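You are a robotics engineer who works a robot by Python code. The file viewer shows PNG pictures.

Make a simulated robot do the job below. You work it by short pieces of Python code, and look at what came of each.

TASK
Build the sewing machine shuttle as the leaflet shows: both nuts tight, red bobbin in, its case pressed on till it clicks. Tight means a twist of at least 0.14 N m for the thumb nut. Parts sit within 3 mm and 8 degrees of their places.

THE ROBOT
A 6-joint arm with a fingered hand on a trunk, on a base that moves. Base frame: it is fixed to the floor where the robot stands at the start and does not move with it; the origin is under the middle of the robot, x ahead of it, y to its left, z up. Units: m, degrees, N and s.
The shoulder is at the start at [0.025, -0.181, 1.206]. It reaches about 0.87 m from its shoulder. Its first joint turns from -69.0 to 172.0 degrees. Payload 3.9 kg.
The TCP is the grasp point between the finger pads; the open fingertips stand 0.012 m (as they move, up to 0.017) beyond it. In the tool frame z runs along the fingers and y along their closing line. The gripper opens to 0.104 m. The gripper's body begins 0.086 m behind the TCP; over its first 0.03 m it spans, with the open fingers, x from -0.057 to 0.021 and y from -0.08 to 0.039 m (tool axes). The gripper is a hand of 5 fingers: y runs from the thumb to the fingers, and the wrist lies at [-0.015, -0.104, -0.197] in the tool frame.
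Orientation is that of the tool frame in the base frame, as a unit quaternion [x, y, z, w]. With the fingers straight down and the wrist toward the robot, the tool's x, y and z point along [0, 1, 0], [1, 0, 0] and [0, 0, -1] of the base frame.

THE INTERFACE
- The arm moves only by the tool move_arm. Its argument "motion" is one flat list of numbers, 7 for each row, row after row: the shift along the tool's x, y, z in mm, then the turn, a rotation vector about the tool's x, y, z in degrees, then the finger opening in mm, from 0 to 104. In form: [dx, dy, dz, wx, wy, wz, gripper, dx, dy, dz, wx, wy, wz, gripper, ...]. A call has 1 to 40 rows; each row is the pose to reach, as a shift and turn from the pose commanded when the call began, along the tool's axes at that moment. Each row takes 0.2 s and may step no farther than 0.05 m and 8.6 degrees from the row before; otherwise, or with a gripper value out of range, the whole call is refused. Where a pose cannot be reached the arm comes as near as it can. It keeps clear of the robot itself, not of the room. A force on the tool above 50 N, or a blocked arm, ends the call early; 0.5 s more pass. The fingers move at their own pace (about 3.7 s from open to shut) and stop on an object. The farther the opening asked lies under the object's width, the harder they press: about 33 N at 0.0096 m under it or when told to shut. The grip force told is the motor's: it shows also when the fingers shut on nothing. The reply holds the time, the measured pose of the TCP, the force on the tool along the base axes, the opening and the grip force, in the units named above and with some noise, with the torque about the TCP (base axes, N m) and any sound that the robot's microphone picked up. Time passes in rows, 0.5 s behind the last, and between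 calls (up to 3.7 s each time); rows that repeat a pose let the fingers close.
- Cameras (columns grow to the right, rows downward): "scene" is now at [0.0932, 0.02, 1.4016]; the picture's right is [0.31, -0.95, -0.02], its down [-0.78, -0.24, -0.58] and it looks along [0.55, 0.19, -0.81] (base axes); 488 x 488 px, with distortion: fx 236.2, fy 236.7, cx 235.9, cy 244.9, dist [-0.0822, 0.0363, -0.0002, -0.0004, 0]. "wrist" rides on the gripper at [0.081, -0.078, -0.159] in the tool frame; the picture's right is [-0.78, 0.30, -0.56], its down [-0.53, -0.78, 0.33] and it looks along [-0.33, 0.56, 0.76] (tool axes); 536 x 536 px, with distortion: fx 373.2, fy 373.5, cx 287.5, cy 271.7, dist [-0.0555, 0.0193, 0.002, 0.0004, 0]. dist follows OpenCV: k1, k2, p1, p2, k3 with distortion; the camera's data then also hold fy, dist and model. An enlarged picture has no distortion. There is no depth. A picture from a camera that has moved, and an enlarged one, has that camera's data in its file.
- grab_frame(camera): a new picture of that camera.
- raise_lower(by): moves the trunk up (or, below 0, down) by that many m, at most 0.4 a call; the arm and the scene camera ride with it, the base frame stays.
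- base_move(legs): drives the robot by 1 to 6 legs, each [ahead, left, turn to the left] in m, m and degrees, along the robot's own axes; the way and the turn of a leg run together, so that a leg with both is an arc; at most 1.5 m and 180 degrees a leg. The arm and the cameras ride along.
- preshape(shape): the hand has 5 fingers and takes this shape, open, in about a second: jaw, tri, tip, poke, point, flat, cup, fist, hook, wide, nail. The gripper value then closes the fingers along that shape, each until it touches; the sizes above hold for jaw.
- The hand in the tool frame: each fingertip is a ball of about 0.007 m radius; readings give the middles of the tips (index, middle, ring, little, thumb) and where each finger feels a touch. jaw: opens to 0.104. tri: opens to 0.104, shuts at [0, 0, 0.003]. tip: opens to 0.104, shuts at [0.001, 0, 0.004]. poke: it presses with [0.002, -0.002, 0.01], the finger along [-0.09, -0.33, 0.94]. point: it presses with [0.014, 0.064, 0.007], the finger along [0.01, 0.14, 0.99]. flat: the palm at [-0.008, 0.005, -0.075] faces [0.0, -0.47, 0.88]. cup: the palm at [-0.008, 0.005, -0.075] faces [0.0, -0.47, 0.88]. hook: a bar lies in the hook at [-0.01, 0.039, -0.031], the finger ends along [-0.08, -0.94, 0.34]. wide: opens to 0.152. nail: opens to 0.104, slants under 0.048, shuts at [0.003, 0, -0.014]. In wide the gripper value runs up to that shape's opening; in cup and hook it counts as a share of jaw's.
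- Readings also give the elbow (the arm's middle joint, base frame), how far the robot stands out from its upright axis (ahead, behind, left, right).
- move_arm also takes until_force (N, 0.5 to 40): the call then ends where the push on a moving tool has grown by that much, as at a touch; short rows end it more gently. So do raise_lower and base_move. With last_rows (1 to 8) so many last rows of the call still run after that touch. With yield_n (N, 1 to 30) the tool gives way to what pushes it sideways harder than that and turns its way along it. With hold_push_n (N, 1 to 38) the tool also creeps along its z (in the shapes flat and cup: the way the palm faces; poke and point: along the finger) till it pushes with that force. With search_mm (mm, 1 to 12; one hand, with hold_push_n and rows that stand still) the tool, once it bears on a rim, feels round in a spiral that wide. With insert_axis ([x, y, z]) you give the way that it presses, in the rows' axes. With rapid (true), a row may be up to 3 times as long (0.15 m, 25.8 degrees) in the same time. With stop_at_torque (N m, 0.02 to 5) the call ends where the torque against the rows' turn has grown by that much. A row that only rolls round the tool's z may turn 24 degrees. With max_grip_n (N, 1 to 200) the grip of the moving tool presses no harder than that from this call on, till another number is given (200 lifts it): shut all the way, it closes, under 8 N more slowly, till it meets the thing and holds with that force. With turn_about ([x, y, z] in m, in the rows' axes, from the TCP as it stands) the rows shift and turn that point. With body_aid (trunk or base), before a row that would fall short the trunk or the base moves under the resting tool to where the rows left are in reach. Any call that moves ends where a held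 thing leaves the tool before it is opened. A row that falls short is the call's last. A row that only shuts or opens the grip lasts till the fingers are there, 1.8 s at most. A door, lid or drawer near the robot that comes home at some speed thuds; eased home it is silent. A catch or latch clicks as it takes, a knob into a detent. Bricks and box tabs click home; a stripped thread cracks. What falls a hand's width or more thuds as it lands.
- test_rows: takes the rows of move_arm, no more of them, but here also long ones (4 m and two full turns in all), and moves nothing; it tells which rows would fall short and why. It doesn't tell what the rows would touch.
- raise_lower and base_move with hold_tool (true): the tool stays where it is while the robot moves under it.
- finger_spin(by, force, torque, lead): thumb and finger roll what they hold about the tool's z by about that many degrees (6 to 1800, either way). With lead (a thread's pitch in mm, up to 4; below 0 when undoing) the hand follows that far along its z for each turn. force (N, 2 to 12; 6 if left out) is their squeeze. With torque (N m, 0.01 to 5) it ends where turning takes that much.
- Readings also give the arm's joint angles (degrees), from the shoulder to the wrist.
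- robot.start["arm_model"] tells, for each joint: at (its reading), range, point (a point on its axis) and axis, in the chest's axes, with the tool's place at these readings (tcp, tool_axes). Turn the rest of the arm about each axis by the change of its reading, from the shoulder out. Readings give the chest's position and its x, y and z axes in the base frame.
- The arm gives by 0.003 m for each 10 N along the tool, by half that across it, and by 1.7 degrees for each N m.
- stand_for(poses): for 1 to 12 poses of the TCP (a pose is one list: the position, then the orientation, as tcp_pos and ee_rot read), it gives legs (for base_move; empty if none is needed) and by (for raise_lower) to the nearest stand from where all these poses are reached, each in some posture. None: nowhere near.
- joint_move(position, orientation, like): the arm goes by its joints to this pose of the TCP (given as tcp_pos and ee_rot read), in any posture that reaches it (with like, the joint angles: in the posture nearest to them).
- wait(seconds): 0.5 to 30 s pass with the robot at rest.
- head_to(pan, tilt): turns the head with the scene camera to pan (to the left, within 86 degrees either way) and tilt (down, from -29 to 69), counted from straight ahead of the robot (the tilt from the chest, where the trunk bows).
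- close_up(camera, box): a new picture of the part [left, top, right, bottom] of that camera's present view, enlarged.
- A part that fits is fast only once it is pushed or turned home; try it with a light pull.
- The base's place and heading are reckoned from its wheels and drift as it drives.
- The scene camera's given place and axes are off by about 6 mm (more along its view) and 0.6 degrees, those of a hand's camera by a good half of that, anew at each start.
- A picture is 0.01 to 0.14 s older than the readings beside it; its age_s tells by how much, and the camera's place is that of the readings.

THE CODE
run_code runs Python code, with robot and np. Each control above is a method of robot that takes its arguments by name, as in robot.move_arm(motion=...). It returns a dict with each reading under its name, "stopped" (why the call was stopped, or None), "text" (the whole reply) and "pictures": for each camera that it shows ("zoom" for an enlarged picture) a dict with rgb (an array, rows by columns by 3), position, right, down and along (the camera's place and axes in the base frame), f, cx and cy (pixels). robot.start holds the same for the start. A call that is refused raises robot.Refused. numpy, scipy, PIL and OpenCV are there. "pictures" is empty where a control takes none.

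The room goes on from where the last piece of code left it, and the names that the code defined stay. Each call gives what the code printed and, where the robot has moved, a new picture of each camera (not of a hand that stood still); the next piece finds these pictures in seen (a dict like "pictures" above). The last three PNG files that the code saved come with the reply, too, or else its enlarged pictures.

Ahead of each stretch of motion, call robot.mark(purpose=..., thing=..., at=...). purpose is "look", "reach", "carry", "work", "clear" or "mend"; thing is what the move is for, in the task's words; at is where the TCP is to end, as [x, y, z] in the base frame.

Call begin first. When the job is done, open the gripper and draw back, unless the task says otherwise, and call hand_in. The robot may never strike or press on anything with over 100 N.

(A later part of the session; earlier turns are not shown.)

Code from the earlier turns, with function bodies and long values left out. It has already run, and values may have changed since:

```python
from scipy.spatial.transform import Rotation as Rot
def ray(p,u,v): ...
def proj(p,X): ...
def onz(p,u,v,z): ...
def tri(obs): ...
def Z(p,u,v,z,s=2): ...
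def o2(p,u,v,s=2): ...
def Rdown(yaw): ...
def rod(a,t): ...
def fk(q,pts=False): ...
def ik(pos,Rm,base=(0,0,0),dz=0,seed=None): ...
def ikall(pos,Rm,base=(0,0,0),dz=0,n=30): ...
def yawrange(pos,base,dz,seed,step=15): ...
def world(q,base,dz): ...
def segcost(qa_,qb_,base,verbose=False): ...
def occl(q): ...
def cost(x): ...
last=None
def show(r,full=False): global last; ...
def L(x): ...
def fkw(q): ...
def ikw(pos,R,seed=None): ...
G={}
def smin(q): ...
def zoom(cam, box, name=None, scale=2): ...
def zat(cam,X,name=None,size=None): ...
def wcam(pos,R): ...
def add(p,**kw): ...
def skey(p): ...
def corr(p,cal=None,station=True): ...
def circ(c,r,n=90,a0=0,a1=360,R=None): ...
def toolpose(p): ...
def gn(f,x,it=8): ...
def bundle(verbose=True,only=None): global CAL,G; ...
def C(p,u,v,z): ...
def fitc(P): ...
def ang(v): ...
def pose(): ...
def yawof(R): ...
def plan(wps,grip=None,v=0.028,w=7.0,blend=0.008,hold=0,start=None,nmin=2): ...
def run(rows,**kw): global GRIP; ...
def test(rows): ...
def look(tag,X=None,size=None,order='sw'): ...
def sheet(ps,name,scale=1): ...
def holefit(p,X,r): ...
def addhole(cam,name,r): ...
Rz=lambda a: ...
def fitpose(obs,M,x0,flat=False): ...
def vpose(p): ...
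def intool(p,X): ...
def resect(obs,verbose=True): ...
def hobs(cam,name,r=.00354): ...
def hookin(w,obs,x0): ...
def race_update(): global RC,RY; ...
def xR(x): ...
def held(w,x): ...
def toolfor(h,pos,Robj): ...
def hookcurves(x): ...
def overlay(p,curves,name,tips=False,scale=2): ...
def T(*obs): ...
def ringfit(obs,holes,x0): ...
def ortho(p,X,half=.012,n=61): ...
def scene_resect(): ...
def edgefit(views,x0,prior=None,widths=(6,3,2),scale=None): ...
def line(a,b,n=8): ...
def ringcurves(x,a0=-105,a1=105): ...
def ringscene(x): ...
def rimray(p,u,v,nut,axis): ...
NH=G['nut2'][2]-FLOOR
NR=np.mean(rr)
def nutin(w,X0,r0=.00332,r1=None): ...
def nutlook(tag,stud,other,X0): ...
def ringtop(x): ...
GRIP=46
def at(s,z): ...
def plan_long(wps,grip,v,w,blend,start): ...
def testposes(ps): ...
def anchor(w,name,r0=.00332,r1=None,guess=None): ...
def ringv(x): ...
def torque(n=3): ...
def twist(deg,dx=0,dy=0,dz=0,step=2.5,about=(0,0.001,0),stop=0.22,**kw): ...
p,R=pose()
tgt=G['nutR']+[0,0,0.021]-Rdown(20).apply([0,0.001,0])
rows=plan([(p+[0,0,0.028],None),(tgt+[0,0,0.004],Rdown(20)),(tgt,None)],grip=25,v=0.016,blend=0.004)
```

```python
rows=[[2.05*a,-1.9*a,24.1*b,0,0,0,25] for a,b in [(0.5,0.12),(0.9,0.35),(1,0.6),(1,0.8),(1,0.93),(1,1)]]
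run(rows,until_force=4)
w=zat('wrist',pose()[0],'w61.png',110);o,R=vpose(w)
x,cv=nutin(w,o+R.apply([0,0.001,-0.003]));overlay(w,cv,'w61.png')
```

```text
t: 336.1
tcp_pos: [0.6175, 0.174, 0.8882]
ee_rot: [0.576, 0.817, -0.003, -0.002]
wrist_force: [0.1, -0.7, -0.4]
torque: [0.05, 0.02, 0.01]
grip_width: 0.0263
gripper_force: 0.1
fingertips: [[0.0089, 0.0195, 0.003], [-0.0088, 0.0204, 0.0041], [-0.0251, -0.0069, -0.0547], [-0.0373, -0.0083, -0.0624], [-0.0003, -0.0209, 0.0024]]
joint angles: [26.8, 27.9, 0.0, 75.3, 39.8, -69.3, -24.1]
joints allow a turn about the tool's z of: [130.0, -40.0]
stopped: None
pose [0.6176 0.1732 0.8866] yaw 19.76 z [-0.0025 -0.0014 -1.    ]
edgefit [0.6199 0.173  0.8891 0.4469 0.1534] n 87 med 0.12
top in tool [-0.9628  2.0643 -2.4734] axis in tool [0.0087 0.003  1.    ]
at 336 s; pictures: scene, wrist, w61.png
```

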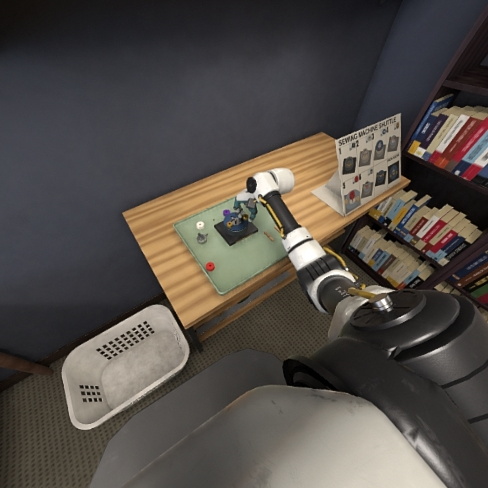

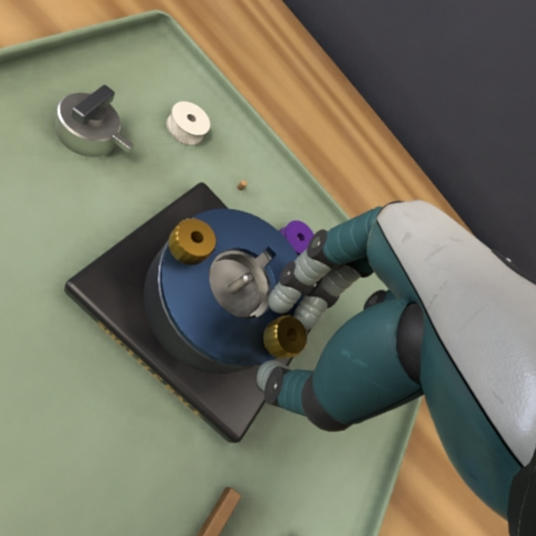

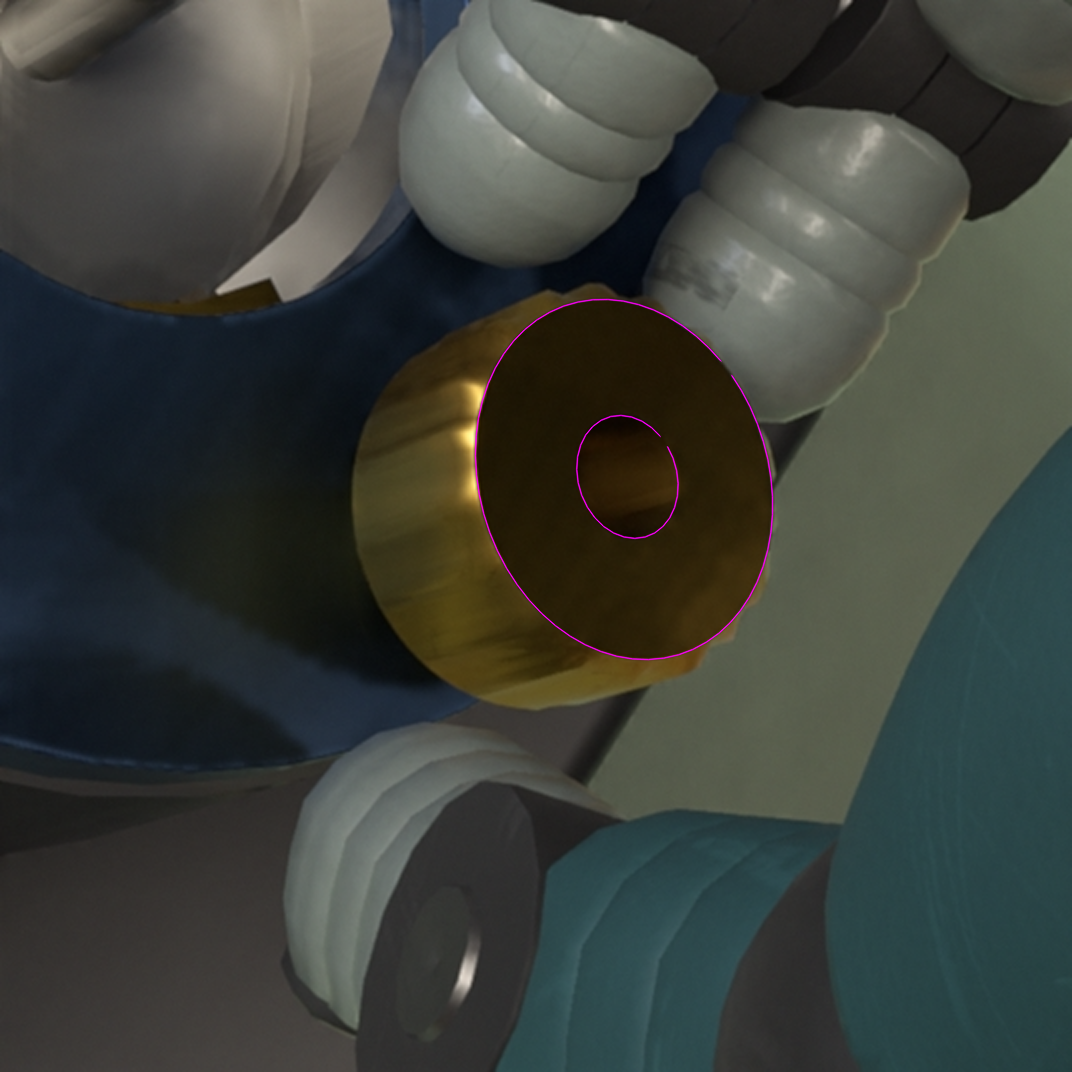

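```python
run([[-0.6,0.8,0.3,0,0,0,19],[-0.6,0.8,0.3,0,0,0,3],[-0.6,0.8,0.3,0,0,0,3],[-0.6,0.8,0.3,0,0,0,3]],max_grip_n=18)
w=zat('wrist',pose()[0],'w62.png',110);o,R=vpose(w)
x,cv=nutin(w,o+R.apply([0,0.001,-0.003]));overlay(w,cv,'w62.png')
```

```text
t: 337.9
tcp_pos: [0.6189, 0.1743, 0.8878]
ee_rot: [0.576, 0.817, -0.003, -0.002]
wrist_force: [1.0, -0.7, -0.6]
mean force: [1.3, 0.19, -0.32]
torque: [-0.01, -0.02, -0.03]
grip_width: 0.0155
gripper_force: 12.7
fingertips: [[0.0093, 0.0133, 0.0039], [-0.0097, 0.0123, 0.0031], [-0.025, -0.0069, -0.0621], [-0.0357, -0.0068, -0.0665], [-0.0003, -0.0162, 0.0016]]
touch: [[0.0058, 0.0089, 0.0043], [-0.0056, 0.0084, 0.0028], -, -, [0.0002, -0.0108, 0.0019]]
joint angles: [27.1, 27.8, 0.0, 74.8, 39.7, -69.2, -24.3]
joints allow a turn about the tool's z of: [130.0, -40.0]
stopped: None
pose [0.6187 0.1742 0.8865] yaw 19.79 z [-0.0043 -0.0016 -1.    ]
edgefit [0.6192 0.1743 0.8895 0.565  0.2261] n 85 med 0.11
top in tool [-0.0936  0.4256 -2.924 ] axis in tool [0.0106 0.0042 0.9999]
at 338 s; pictures: scene, wrist, w62.png
```

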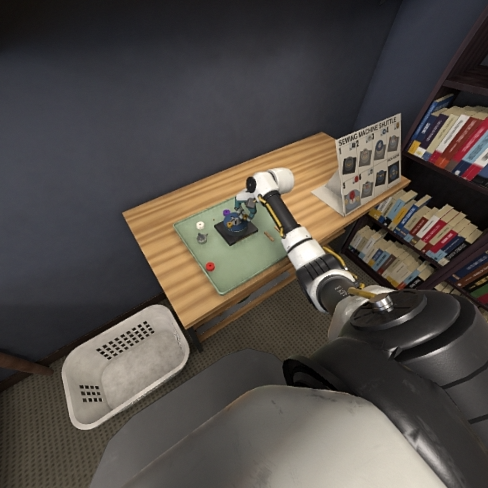

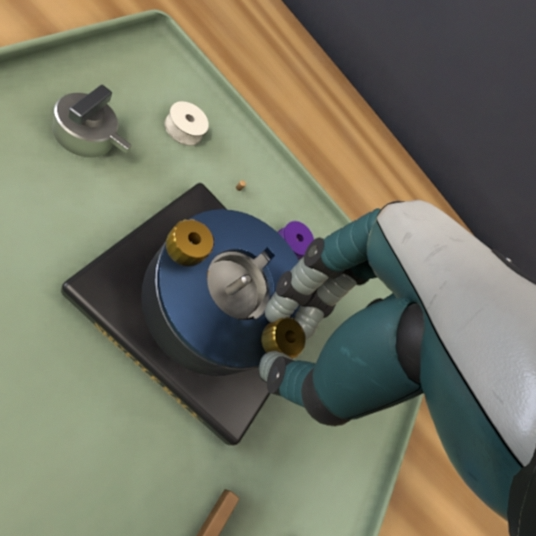

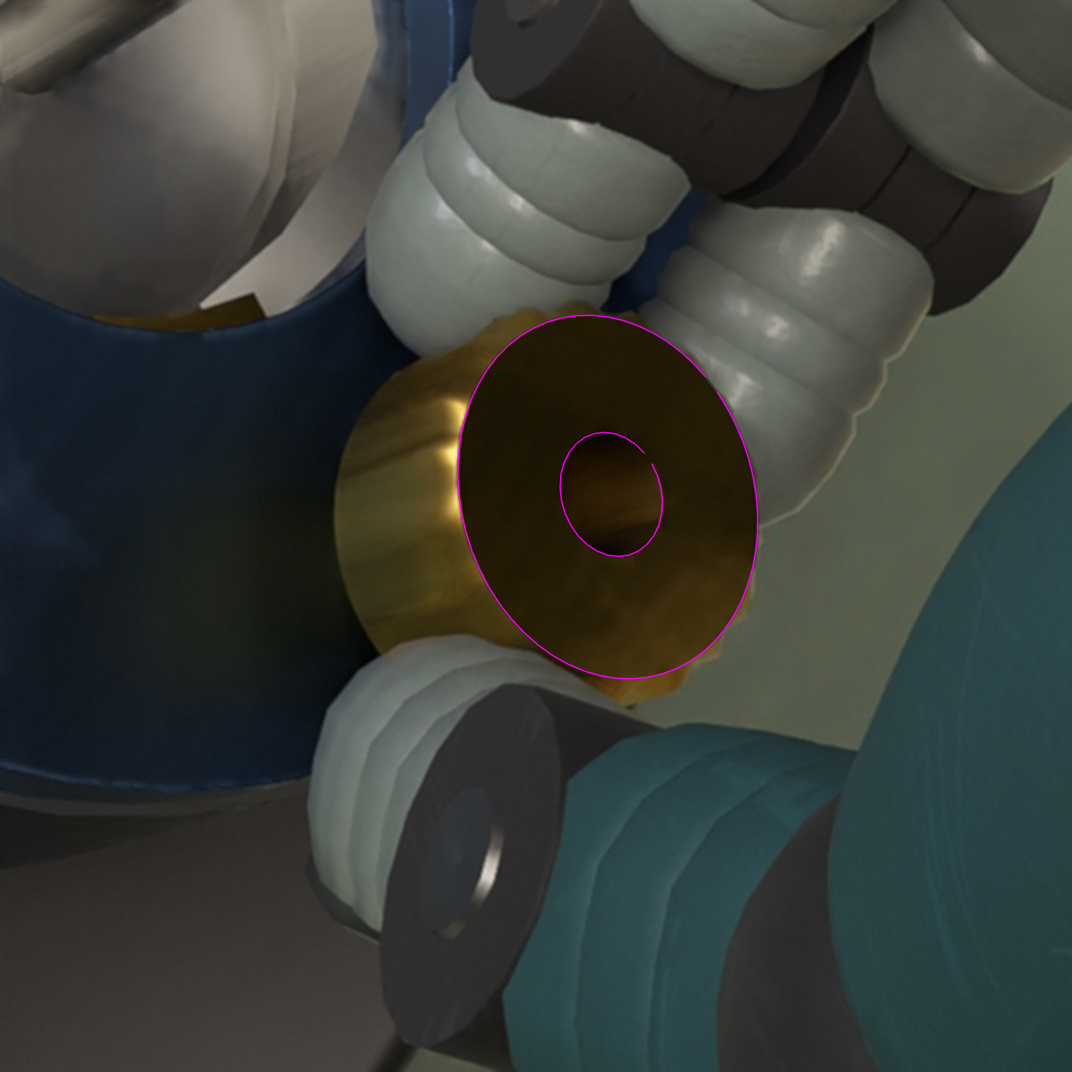

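```python
robot.mark(purpose='work',thing='right thumb nut',at=[0.619,0.174,0.888])
r=twist(25,dx=-0.5,about=(0,0.0007,0))
torque(3)
print(last['fingertips'],last['touch'])
w=zat('wrist',pose()[0],'w63.png',110);o,R=vpose(w)
x,cv=nutin(w,o+R.apply([0,0.001,-0.003]))
```

```text
t: 340.4
tcp_pos: [0.6188, 0.1738, 0.888]
ee_rot: [0.736, 0.677, -0.003, 0.002]
wrist_force: [-1.9, -2.2, -0.4]
torque: [0.0, 0.0, 0.08]
grip_width: 0.0135
gripper_force: 18.2
fingertips: [[0.0085, 0.0124, 0.0034], [-0.0103, 0.0098, 0.0026], [-0.0251, -0.0042, -0.0661], [-0.038, -0.0053, -0.0704], [-0.0023, -0.0156, 0.0022]]
touch: [[0.0069, 0.0081, 0.0032], [-0.0077, 0.0065, 0.0033], -, -, [-0.0006, -0.0096, 0.0023]]
joint angles: [23.7, 22.6, 0.0, 79.7, 17.9, -66.8, 4.6]
joints allow a turn about the tool's z of: [100.0, -70.0]
stopped: None
pose [0.6186 0.1733 0.8872] yaw -4.8 z [-0.0001 -0.0067 -1.    ]
Tz [0.06 0.12 0.11] mean [-0.01   -0.03    0.0967 -0.7233 -2.6767 -0.17  ]
[[0.0093, 0.0121, 0.0028], [-0.009, 0.0098, 0.0034], [-0.0251, -0.0042, -0.0661], [-0.038, -0.0053, -0.0704], [-0.0004, -0.015, 0.0026]] [[0.0064, 0.0092, 0.0032], [-0.0051, 0.0065, 0.0026], None, None, [0.0001, -0.0111, 0.0018]]
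edgefit [ 0.6202  0.1743  0.8906  0.5038 -0.3253] n 86 med 0.19
top in tool [ 1.0136  0.1129 -2.7035] axis in tool [0.0182 0.0035 0.9998]
at 342 s; pictures: scene, wrist, w63.png
```

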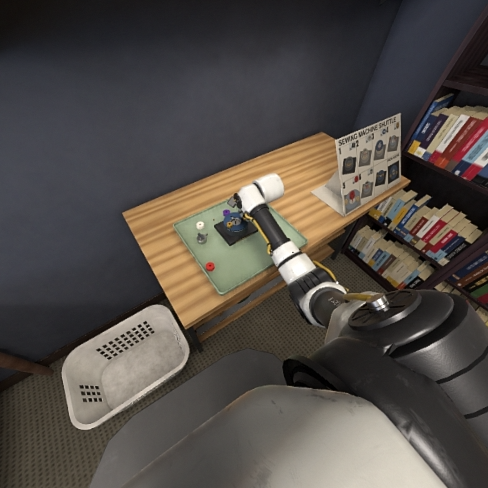

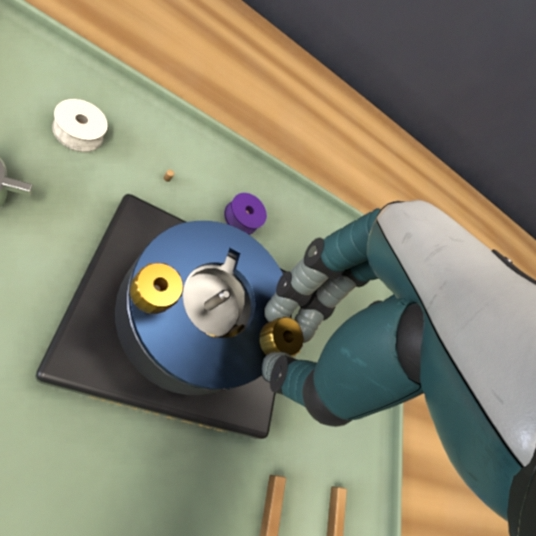

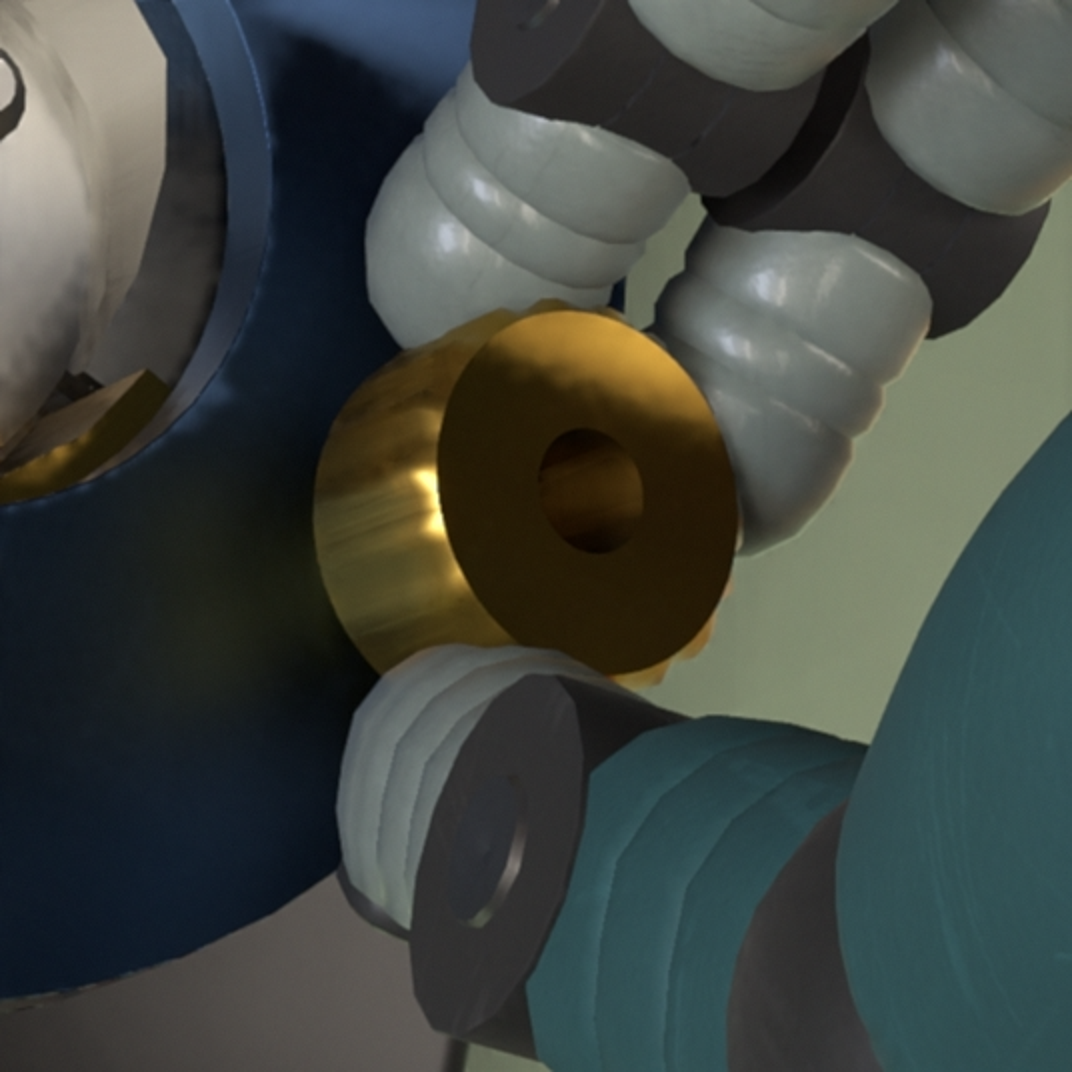

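```python
r=twist(20,dx=0,dy=-0.3,about=(0.0007,0.0003,0))
torque(3)
print(last['fingertips'],last['touch'])
w=zat('wrist',pose()[0],'w64.png',110);o,R=vpose(w)
x,cv=nutin(w,o+R.apply([0,0.001,-0.003]))
```

```text
t: 343.9
tcp_pos: [0.6184, 0.1725, 0.889]
ee_rot: [0.843, 0.537, -0.001, 0.003]
wrist_force: [-1.7, -2.6, 0.4]
torque: [-0.02, -0.05, 0.11]
grip_width: 0.014
gripper_force: 18.0
fingertips: [[0.0093, 0.0133, 0.0035], [-0.009, 0.0098, 0.0034], [-0.0251, -0.0042, -0.0661], [-0.038, -0.0053, -0.0704], [-0.0004, -0.015, 0.0026]]
touch: [[0.0066, 0.0086, 0.002], [-0.0058, 0.0063, 0.0027], -, -, [0.0002, -0.011, 0.0023]]
joint angles: [24.2, 17.4, 0.0, 78.4, -0.1, -69.1, 26.1]
joints allow a turn about the tool's z of: [80.0, -90.0]
stopped: None
pose [0.619  0.1735 0.8861] yaw -24.86 z [ 0.0011 -0.0062 -1.    ]
Tz [0.15 0.14 0.15] mean [-0.01   -0.0367  0.1467 -2.14   -3.6233 -0.0033]
[[0.0093, 0.0133, 0.0035], [-0.009, 0.0098, 0.0034], [-0.0251, -0.0042, -0.0661], [-0.038, -0.0053, -0.0704], [-0.0004, -0.015, 0.0026]] [[0.0086, 0.01, 0.003], [-0.0061, 0.0055, 0.0025], None, None, [0.0005, -0.0106, 0.0023]]
edgefit [ 0.6199  0.1747  0.8887 -0.1574 -0.0752] n 84 med 0.2
top in tool [ 1.8157  0.2343 -2.6152] axis in tool [ 0.0047 -0.0015  1.    ]
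at 345 s; pictures: scene, wrist, w64.png
```

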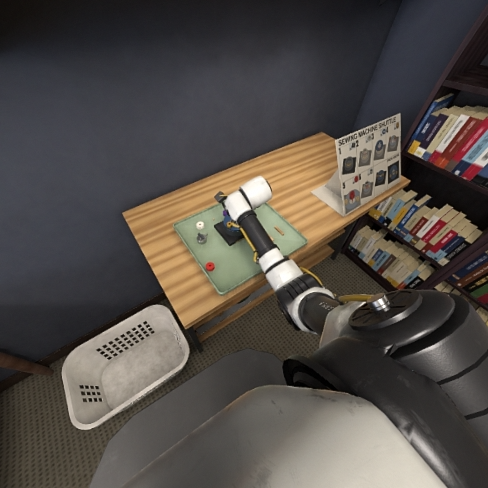

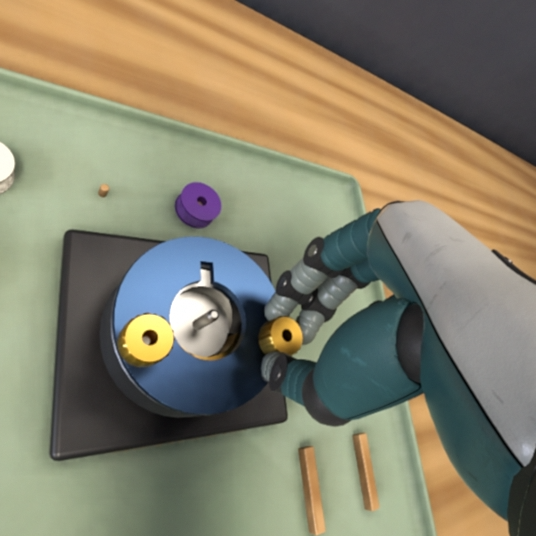

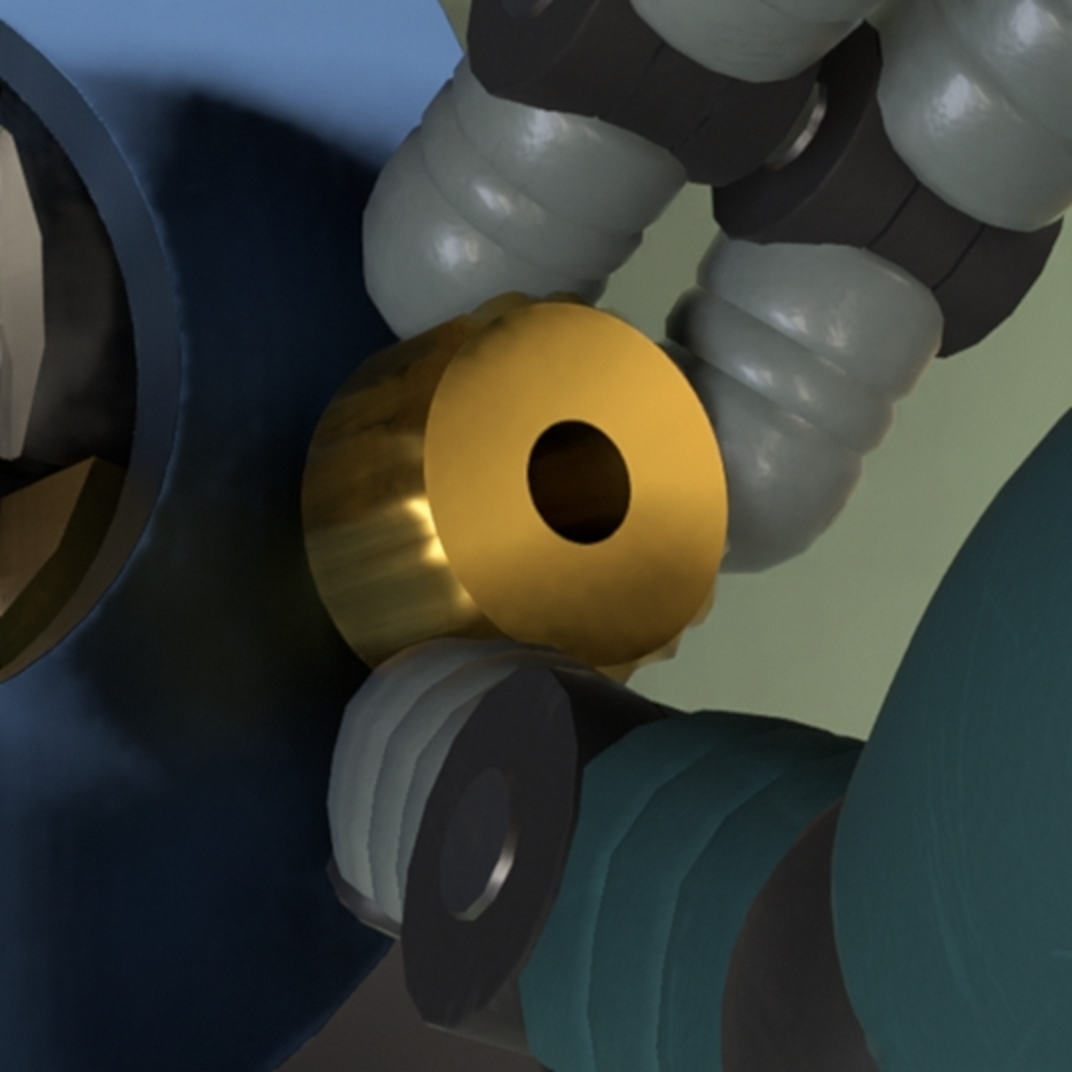

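```python
r=twist(15,dx=0,dy=0,about=(0.0015,0.0002,0))
torque(4)
print(last['fingertips'],last['touch'])
w=zat('wrist',pose()[0],'w65.png',110);o,R=vpose(w)
x,cv=nutin(w,o+R.apply([0.0015,0.000,-0.003]))
```

```text
t: 346.8
tcp_pos: [0.6178, 0.1731, 0.8894]
ee_rot: [0.905, 0.425, -0.004, 0.002]
wrist_force: [-2.5, -2.7, -0.2]
torque: [-0.05, 0.01, 0.13]
grip_width: 0.0123
gripper_force: 18.3
fingertips: [[0.0085, 0.0133, 0.0038], [-0.0102, 0.0104, 0.0033], [-0.0251, -0.0042, -0.0661], [-0.038, -0.0053, -0.0704], [0.0029, -0.0148, 0.0017]]
touch: [[0.0071, 0.0098, 0.0032], [-0.0053, 0.007, 0.0031], -, -, [0.0038, -0.01, 0.0017]]
joint angles: [26.3, 13.8, 0.0, 75.0, -11.7, -72.9, 40.9]
joints allow a turn about the tool's z of: [70.0, -100.0]
stopped: None
pose [0.6182 0.1741 0.8891] yaw -39.81 z [-0.0021 -0.0077 -1.    ]
Tz [0.15 0.09 0.04 0.07] mean [-0.02   -0.01    0.0875 -2.095  -2.1225  0.0225]
[[0.0085, 0.0133, 0.0038], [-0.0102, 0.0104, 0.0033], [-0.0251, -0.0042, -0.0661], [-0.038, -0.0053, -0.0704], [0.0022, -0.0149, 0.002]] [[0.0064, 0.0097, 0.0038], [-0.0058, 0.0079, 0.0028], None, None, [0.0025, -0.0101, 0.0033]]
edgefit [ 0.6191  0.1746  0.8912  0.1167 -0.0319] n 86 med 0.2
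top in tool [ 0.9392  0.9302 -1.9167] axis in tool [ 0.0106 -0.005   0.9999]
at 349 s; pictures: scene, wrist, w65.png
```

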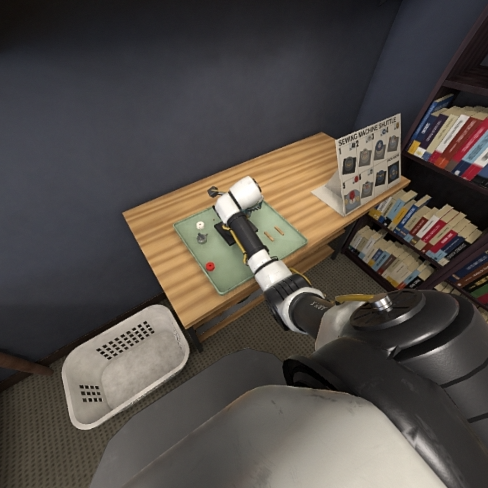

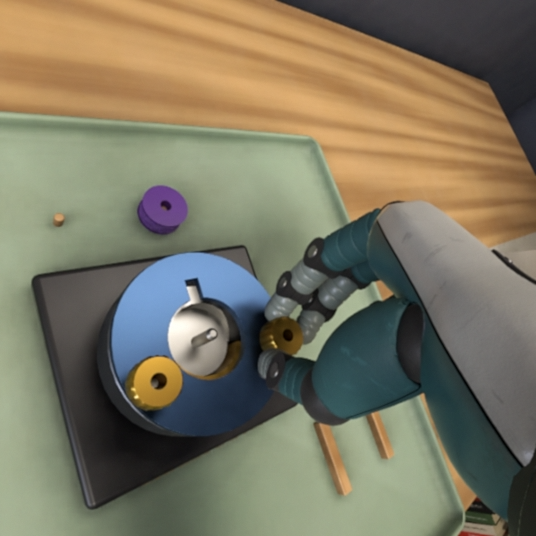

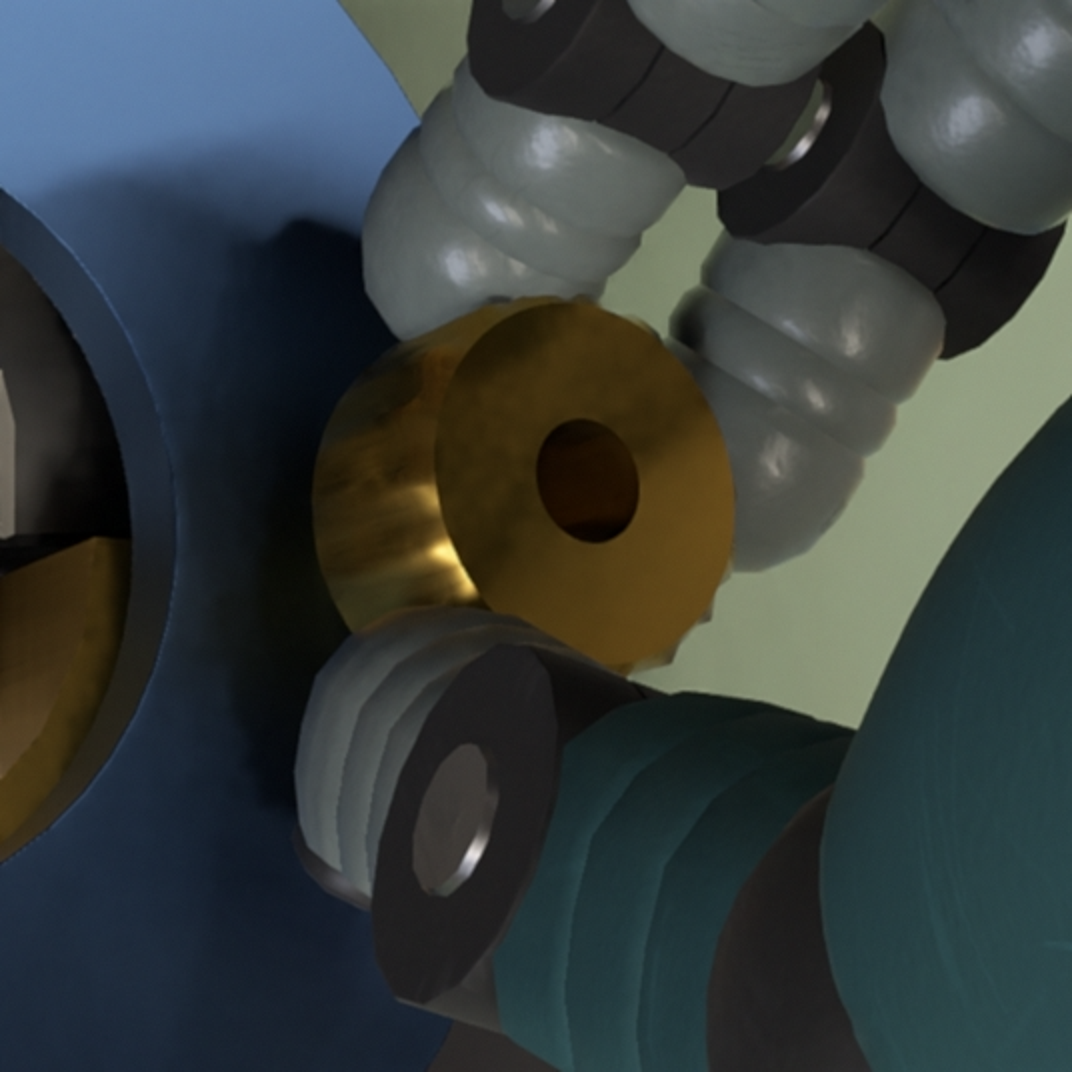

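```python
run([[0,0,0,0,0,0,23]])
n=5
rows=[[0.9*k/n,0,0.8*k/n,0,0,-a,23] for k,a in zip(range(1,6),[7,20,33,44,50])]
run(rows,turn_about=[0,0.001,0])
w=zat('wrist',pose()[0],'w66.png',110);o,R=vpose(w)
x,cv=nutin(w,o+R.apply([0.000,0.001,-0.003]));overlay(w,cv,'w66.png')
```

```text
t: 350.0
tcp_pos: [0.6193, 0.1727, 0.8901]
ee_rot: [0.906, 0.423, -0.003, 0.002]
wrist_force: [-0.1, 0.3, -1.2]
mean force: [-0.84, -0.97, 0.18]
torque: [0.04, 0.01, 0.01]
grip_width: 0.023
gripper_force: 0.1
fingertips: [[0.0087, 0.0179, 0.0036], [-0.0101, 0.0156, 0.0032], [-0.0251, -0.0042, -0.0661], [-0.038, -0.0053, -0.0704], [0.0007, -0.0188, 0.0016]]
joint angles: [26.5, 13.7, 0.0, 74.8, -11.8, -72.9, 41.1]
joints allow a turn about the tool's z of: [70.0, -100.0]
stopped: None
pose [0.6182 0.1752 0.8879] yaw -39.91 z [-0.0034 -0.0072 -1.    ]
t: 351.5
tcp_pos: [0.618, 0.1747, 0.8863]
ee_rot: [0.643, 0.766, -0.003, 0.002]
wrist_force: [0.4, 0.0, 0.2]
torque: [-0.01, 0.0, -0.01]
grip_width: 0.0255
gripper_force: 0.1
fingertips: [[0.0082, 0.0189, 0.0043], [-0.0089, 0.0195, 0.0033], [-0.0251, -0.007, -0.0559], [-0.0365, -0.008, -0.0621], [0.0005, -0.0182, 0.0013]]
joint angles: [24.8, 26.0, 0.0, 78.1, 31.3, -67.3, -12.4]
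joints allow a turn about the tool's z of: [120.0, -50.0]
stopped: None
pose [0.6194 0.1751 0.8858] yaw 10.01 z [ 0.0036 -0.0073 -1.    ]
edgefit [ 0.6206  0.1748  0.8886  0.3498 -0.1109] n 86 med 0.11
top in tool [-0.5416  1.2052 -2.7366] axis in tool [0.0135 0.0007 0.9999]
at 352 s; pictures: scene, wrist, w66.png
```

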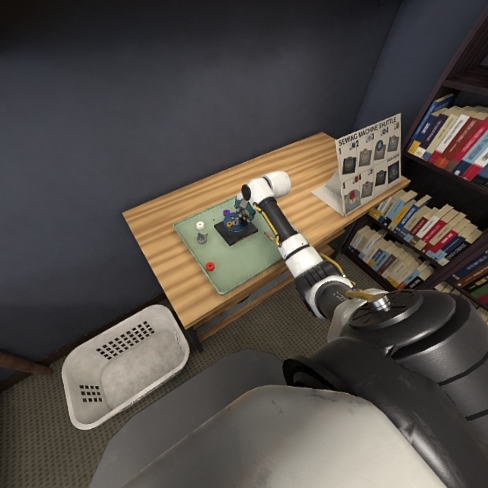

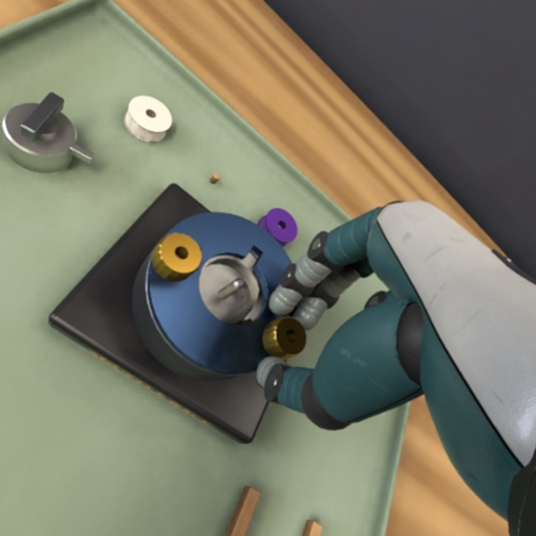

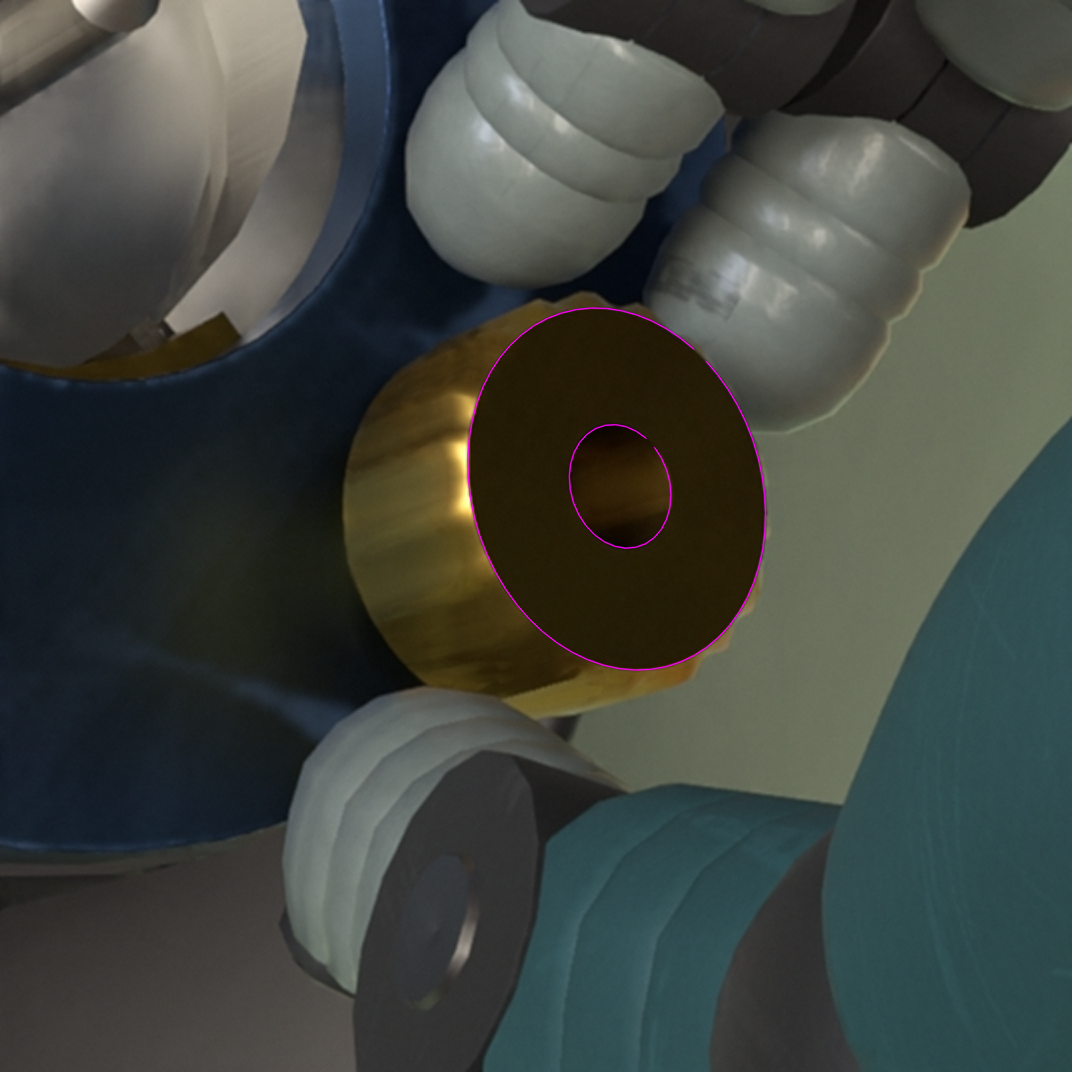

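```python
run([[-0.4,0,0.2,0,0,0,19]]+[[-0.4,0,0.2,0,0,0,3]]*3,max_grip_n=18)
def ftool():
    R=Rot.from_quat(last['ee_rot']);f=R.inv().apply(last.get('mean force',last['wrist_force']));print('F tool',f);return f
ftool()
r=twist(18,dx=-0.7,about=(0,0.001,0))
torque(3);ftool()
print(last['fingertips'],last['touch'])
w=zat('wrist',pose()[0],'w67.png',110);o,R=vpose(w)
x,cv=nutin(w,o+R.apply([0.000,0.001,-0.003]))
```

```text
t: 352.9
tcp_pos: [0.617, 0.1724, 0.8875]
ee_rot: [0.644, 0.765, -0.003, 0.002]
wrist_force: [-2.5, 0.0, 0.0]
mean force: [-3.22, 0.18, -0.06]
torque: [-0.01, -0.01, -0.06]
grip_width: 0.0174
gripper_force: 18.1
fingertips: [[0.0094, 0.0144, 0.0029], [-0.0094, 0.0142, 0.0022], [-0.0255, -0.0061, -0.0641], [-0.0366, -0.0066, -0.0688], [0.0007, -0.0138, 0.0025]]
touch: [[0.0064, 0.0111, 0.0026], [-0.005, 0.011, 0.002], -, -, [0.0001, -0.0086, 0.0017]]
joint angles: [24.8, 26.0, 0.0, 77.9, 31.3, -67.3, -12.3]
joints allow a turn about the tool's z of: [120.0, -50.0]
stopped: None
pose [0.6179 0.173  0.8858] yaw 9.82 z [ 0.002  -0.0061 -1.    ]
F tool [ 0.7268 -3.142   0.0613]
t: 355.0
tcp_pos: [0.6179, 0.1737, 0.8874]
ee_rot: [0.754, 0.657, 0.0, -0.002]
wrist_force: [-4.1, 2.7, 0.3]
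torque: [0.0, -0.02, 0.12]
grip_width: 0.0173
gripper_force: 18.1
fingertips: [[0.0081, 0.014, 0.003], [-0.0094, 0.0142, 0.0022], [-0.025, -0.0046, -0.065], [-0.0368, -0.0046, -0.0694], [-0.0014, -0.0149, 0.0018]]
touch: [[0.0057, 0.0094, 0.0027], [-0.0061, 0.0099, 0.0024], -, -, [0.0001, -0.0093, 0.0015]]
joint angles: [23.4, 22.0, 0.0, 79.9, 15.6, -67.1, 8.1]
joints allow a turn about the tool's z of: [100.0, -70.0]
stopped: None
pose [0.6178 0.1747 0.8868] yaw -7.85 z [-0.0014  0.0014 -1.    ]
Tz [0.14 0.15 0.14] mean [ 0.01   -0.0033  0.1433 -3.2233  2.66   -0.2367]
F tool [ 2.1916 -3.5732  0.1097]
[[0.0081, 0.014, 0.003], [-0.0094, 0.0142, 0.0022], [-0.025, -0.0046, -0.065], [-0.0368, -0.0046, -0.0694], [0.0002, -0.0137, 0.0017]] [[0.0064, 0.0108, 0.0022], [-0.0066, 0.0106, 0.0024], None, None, [0.0017, -0.0083, 0.0019]]
edgefit [ 0.6196  0.174   0.8904  0.6163 -0.3654] n 87 med 0.29
top in tool [-0.5095  2.0299 -3.672 ] axis in tool [0.0108 0.0059 0.9999]
at 356 s; pictures: scene, wrist, w67.png
```

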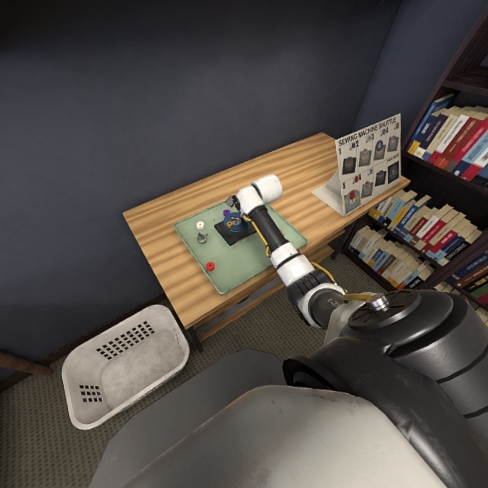

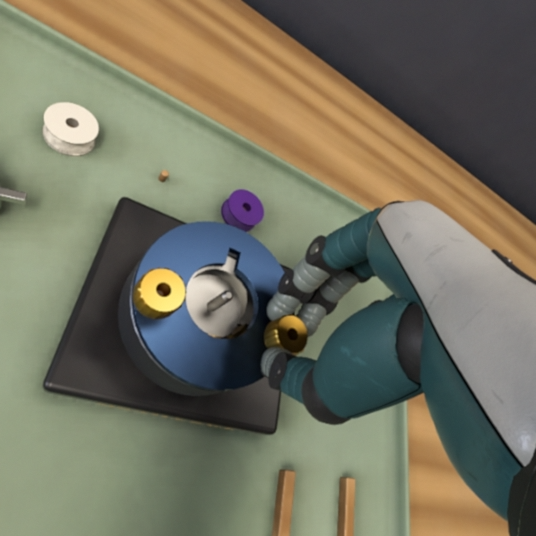

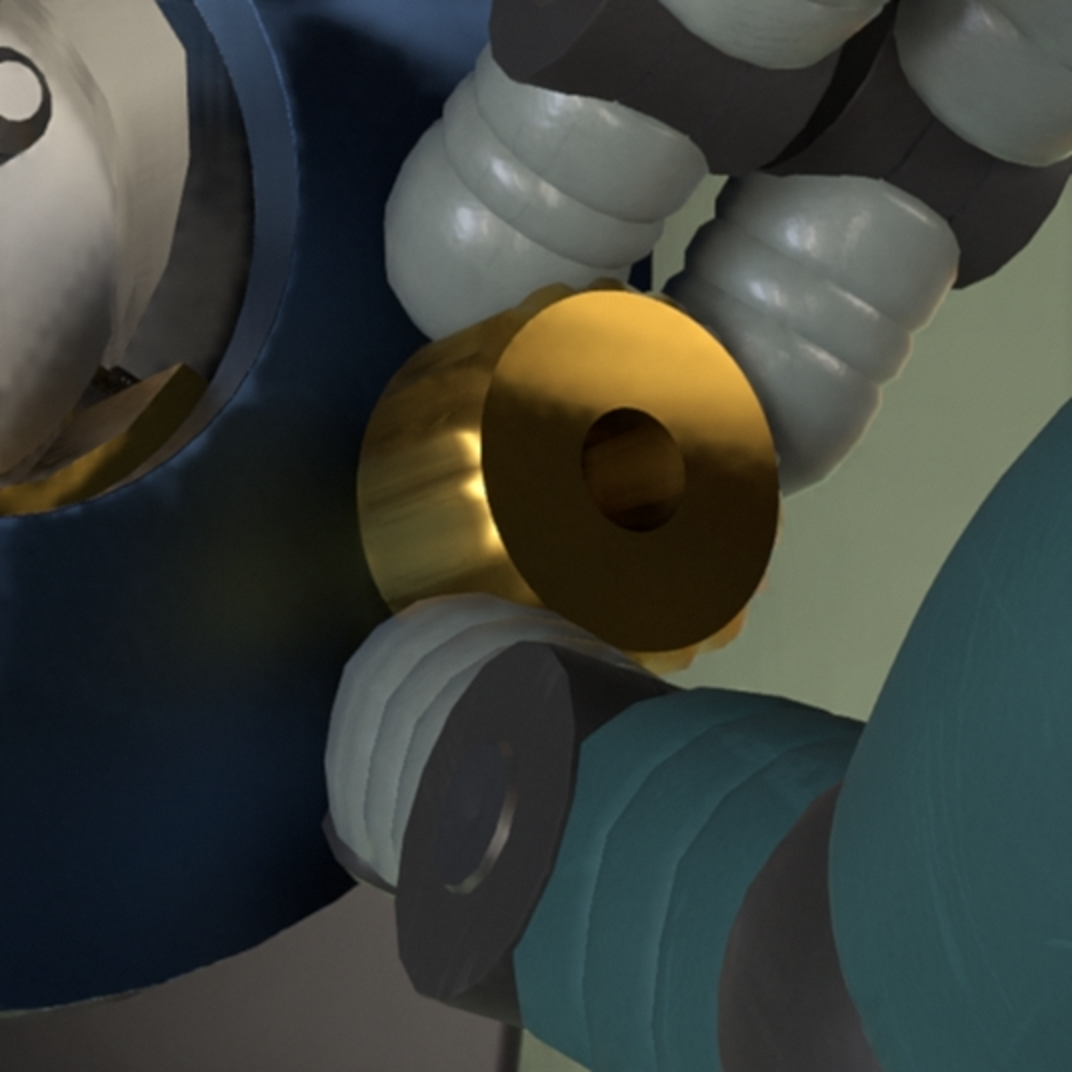

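```python
r=twist(10,dx=-0.6,dy=-0.2,about=(0,0.0015,0),step=2)
torque(4);ftool()
print(last['fingertips'],last['touch'])
w=zat('wrist',pose()[0],'w68.png',110);o,R=vpose(w)
x,cv=nutin(w,o+R.apply([0.000,0.0015,-0.003]))
```

```text
t: 357.7
tcp_pos: [0.6176, 0.1732, 0.8873]
ee_rot: [0.807, 0.591, -0.001, 0.0]
wrist_force: [-3.3, 2.1, 0.2]
torque: [-0.01, 0.0, 0.19]
grip_width: 0.0173
gripper_force: 18.0
fingertips: [[0.009, 0.014, 0.0029], [-0.0088, 0.0121, 0.0025], [-0.025, -0.0046, -0.065], [-0.0368, -0.0046, -0.0694], [-0.0013, -0.0143, 0.0017]]
touch: [[0.0068, 0.012, 0.0027], [-0.0058, 0.01, 0.0013], -, -, [0.0006, -0.009, 0.0017]]
joint angles: [23.5, 19.4, 0.0, 79.4, 6.8, -67.8, 18.6]
joints allow a turn about the tool's z of: [90.0, -80.0]
stopped: None
pose [0.6179 0.1744 0.8857] yaw -17.52 z [ 0.0002 -0.     -1.    ]
Tz [0.16 0.17 0.18 0.17] mean [ 0.025   0.      0.17   -3.4825  2.5375 -0.1375]
F tool [ 1.2598 -3.7904  0.1149]
[[0.009, 0.014, 0.0029], [-0.0088, 0.0121, 0.0025], [-0.025, -0.0046, -0.065], [-0.0368, -0.0046, -0.0694], [-0.0001, -0.0135, 0.0022]] [[0.006, 0.0107, 0.0028], [-0.006, 0.0096, 0.002], None, None, [0.0012, -0.0093, 0.0013]]
edgefit [ 0.6201  0.1738  0.8893 -0.0244 -0.2486] n 90 med 0.2
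top in tool [ 0.4679  2.1941 -3.571 ] axis in tool [0.0016 0.0046 1.    ]
at 360 s; pictures: scene, wrist, w68.png
```

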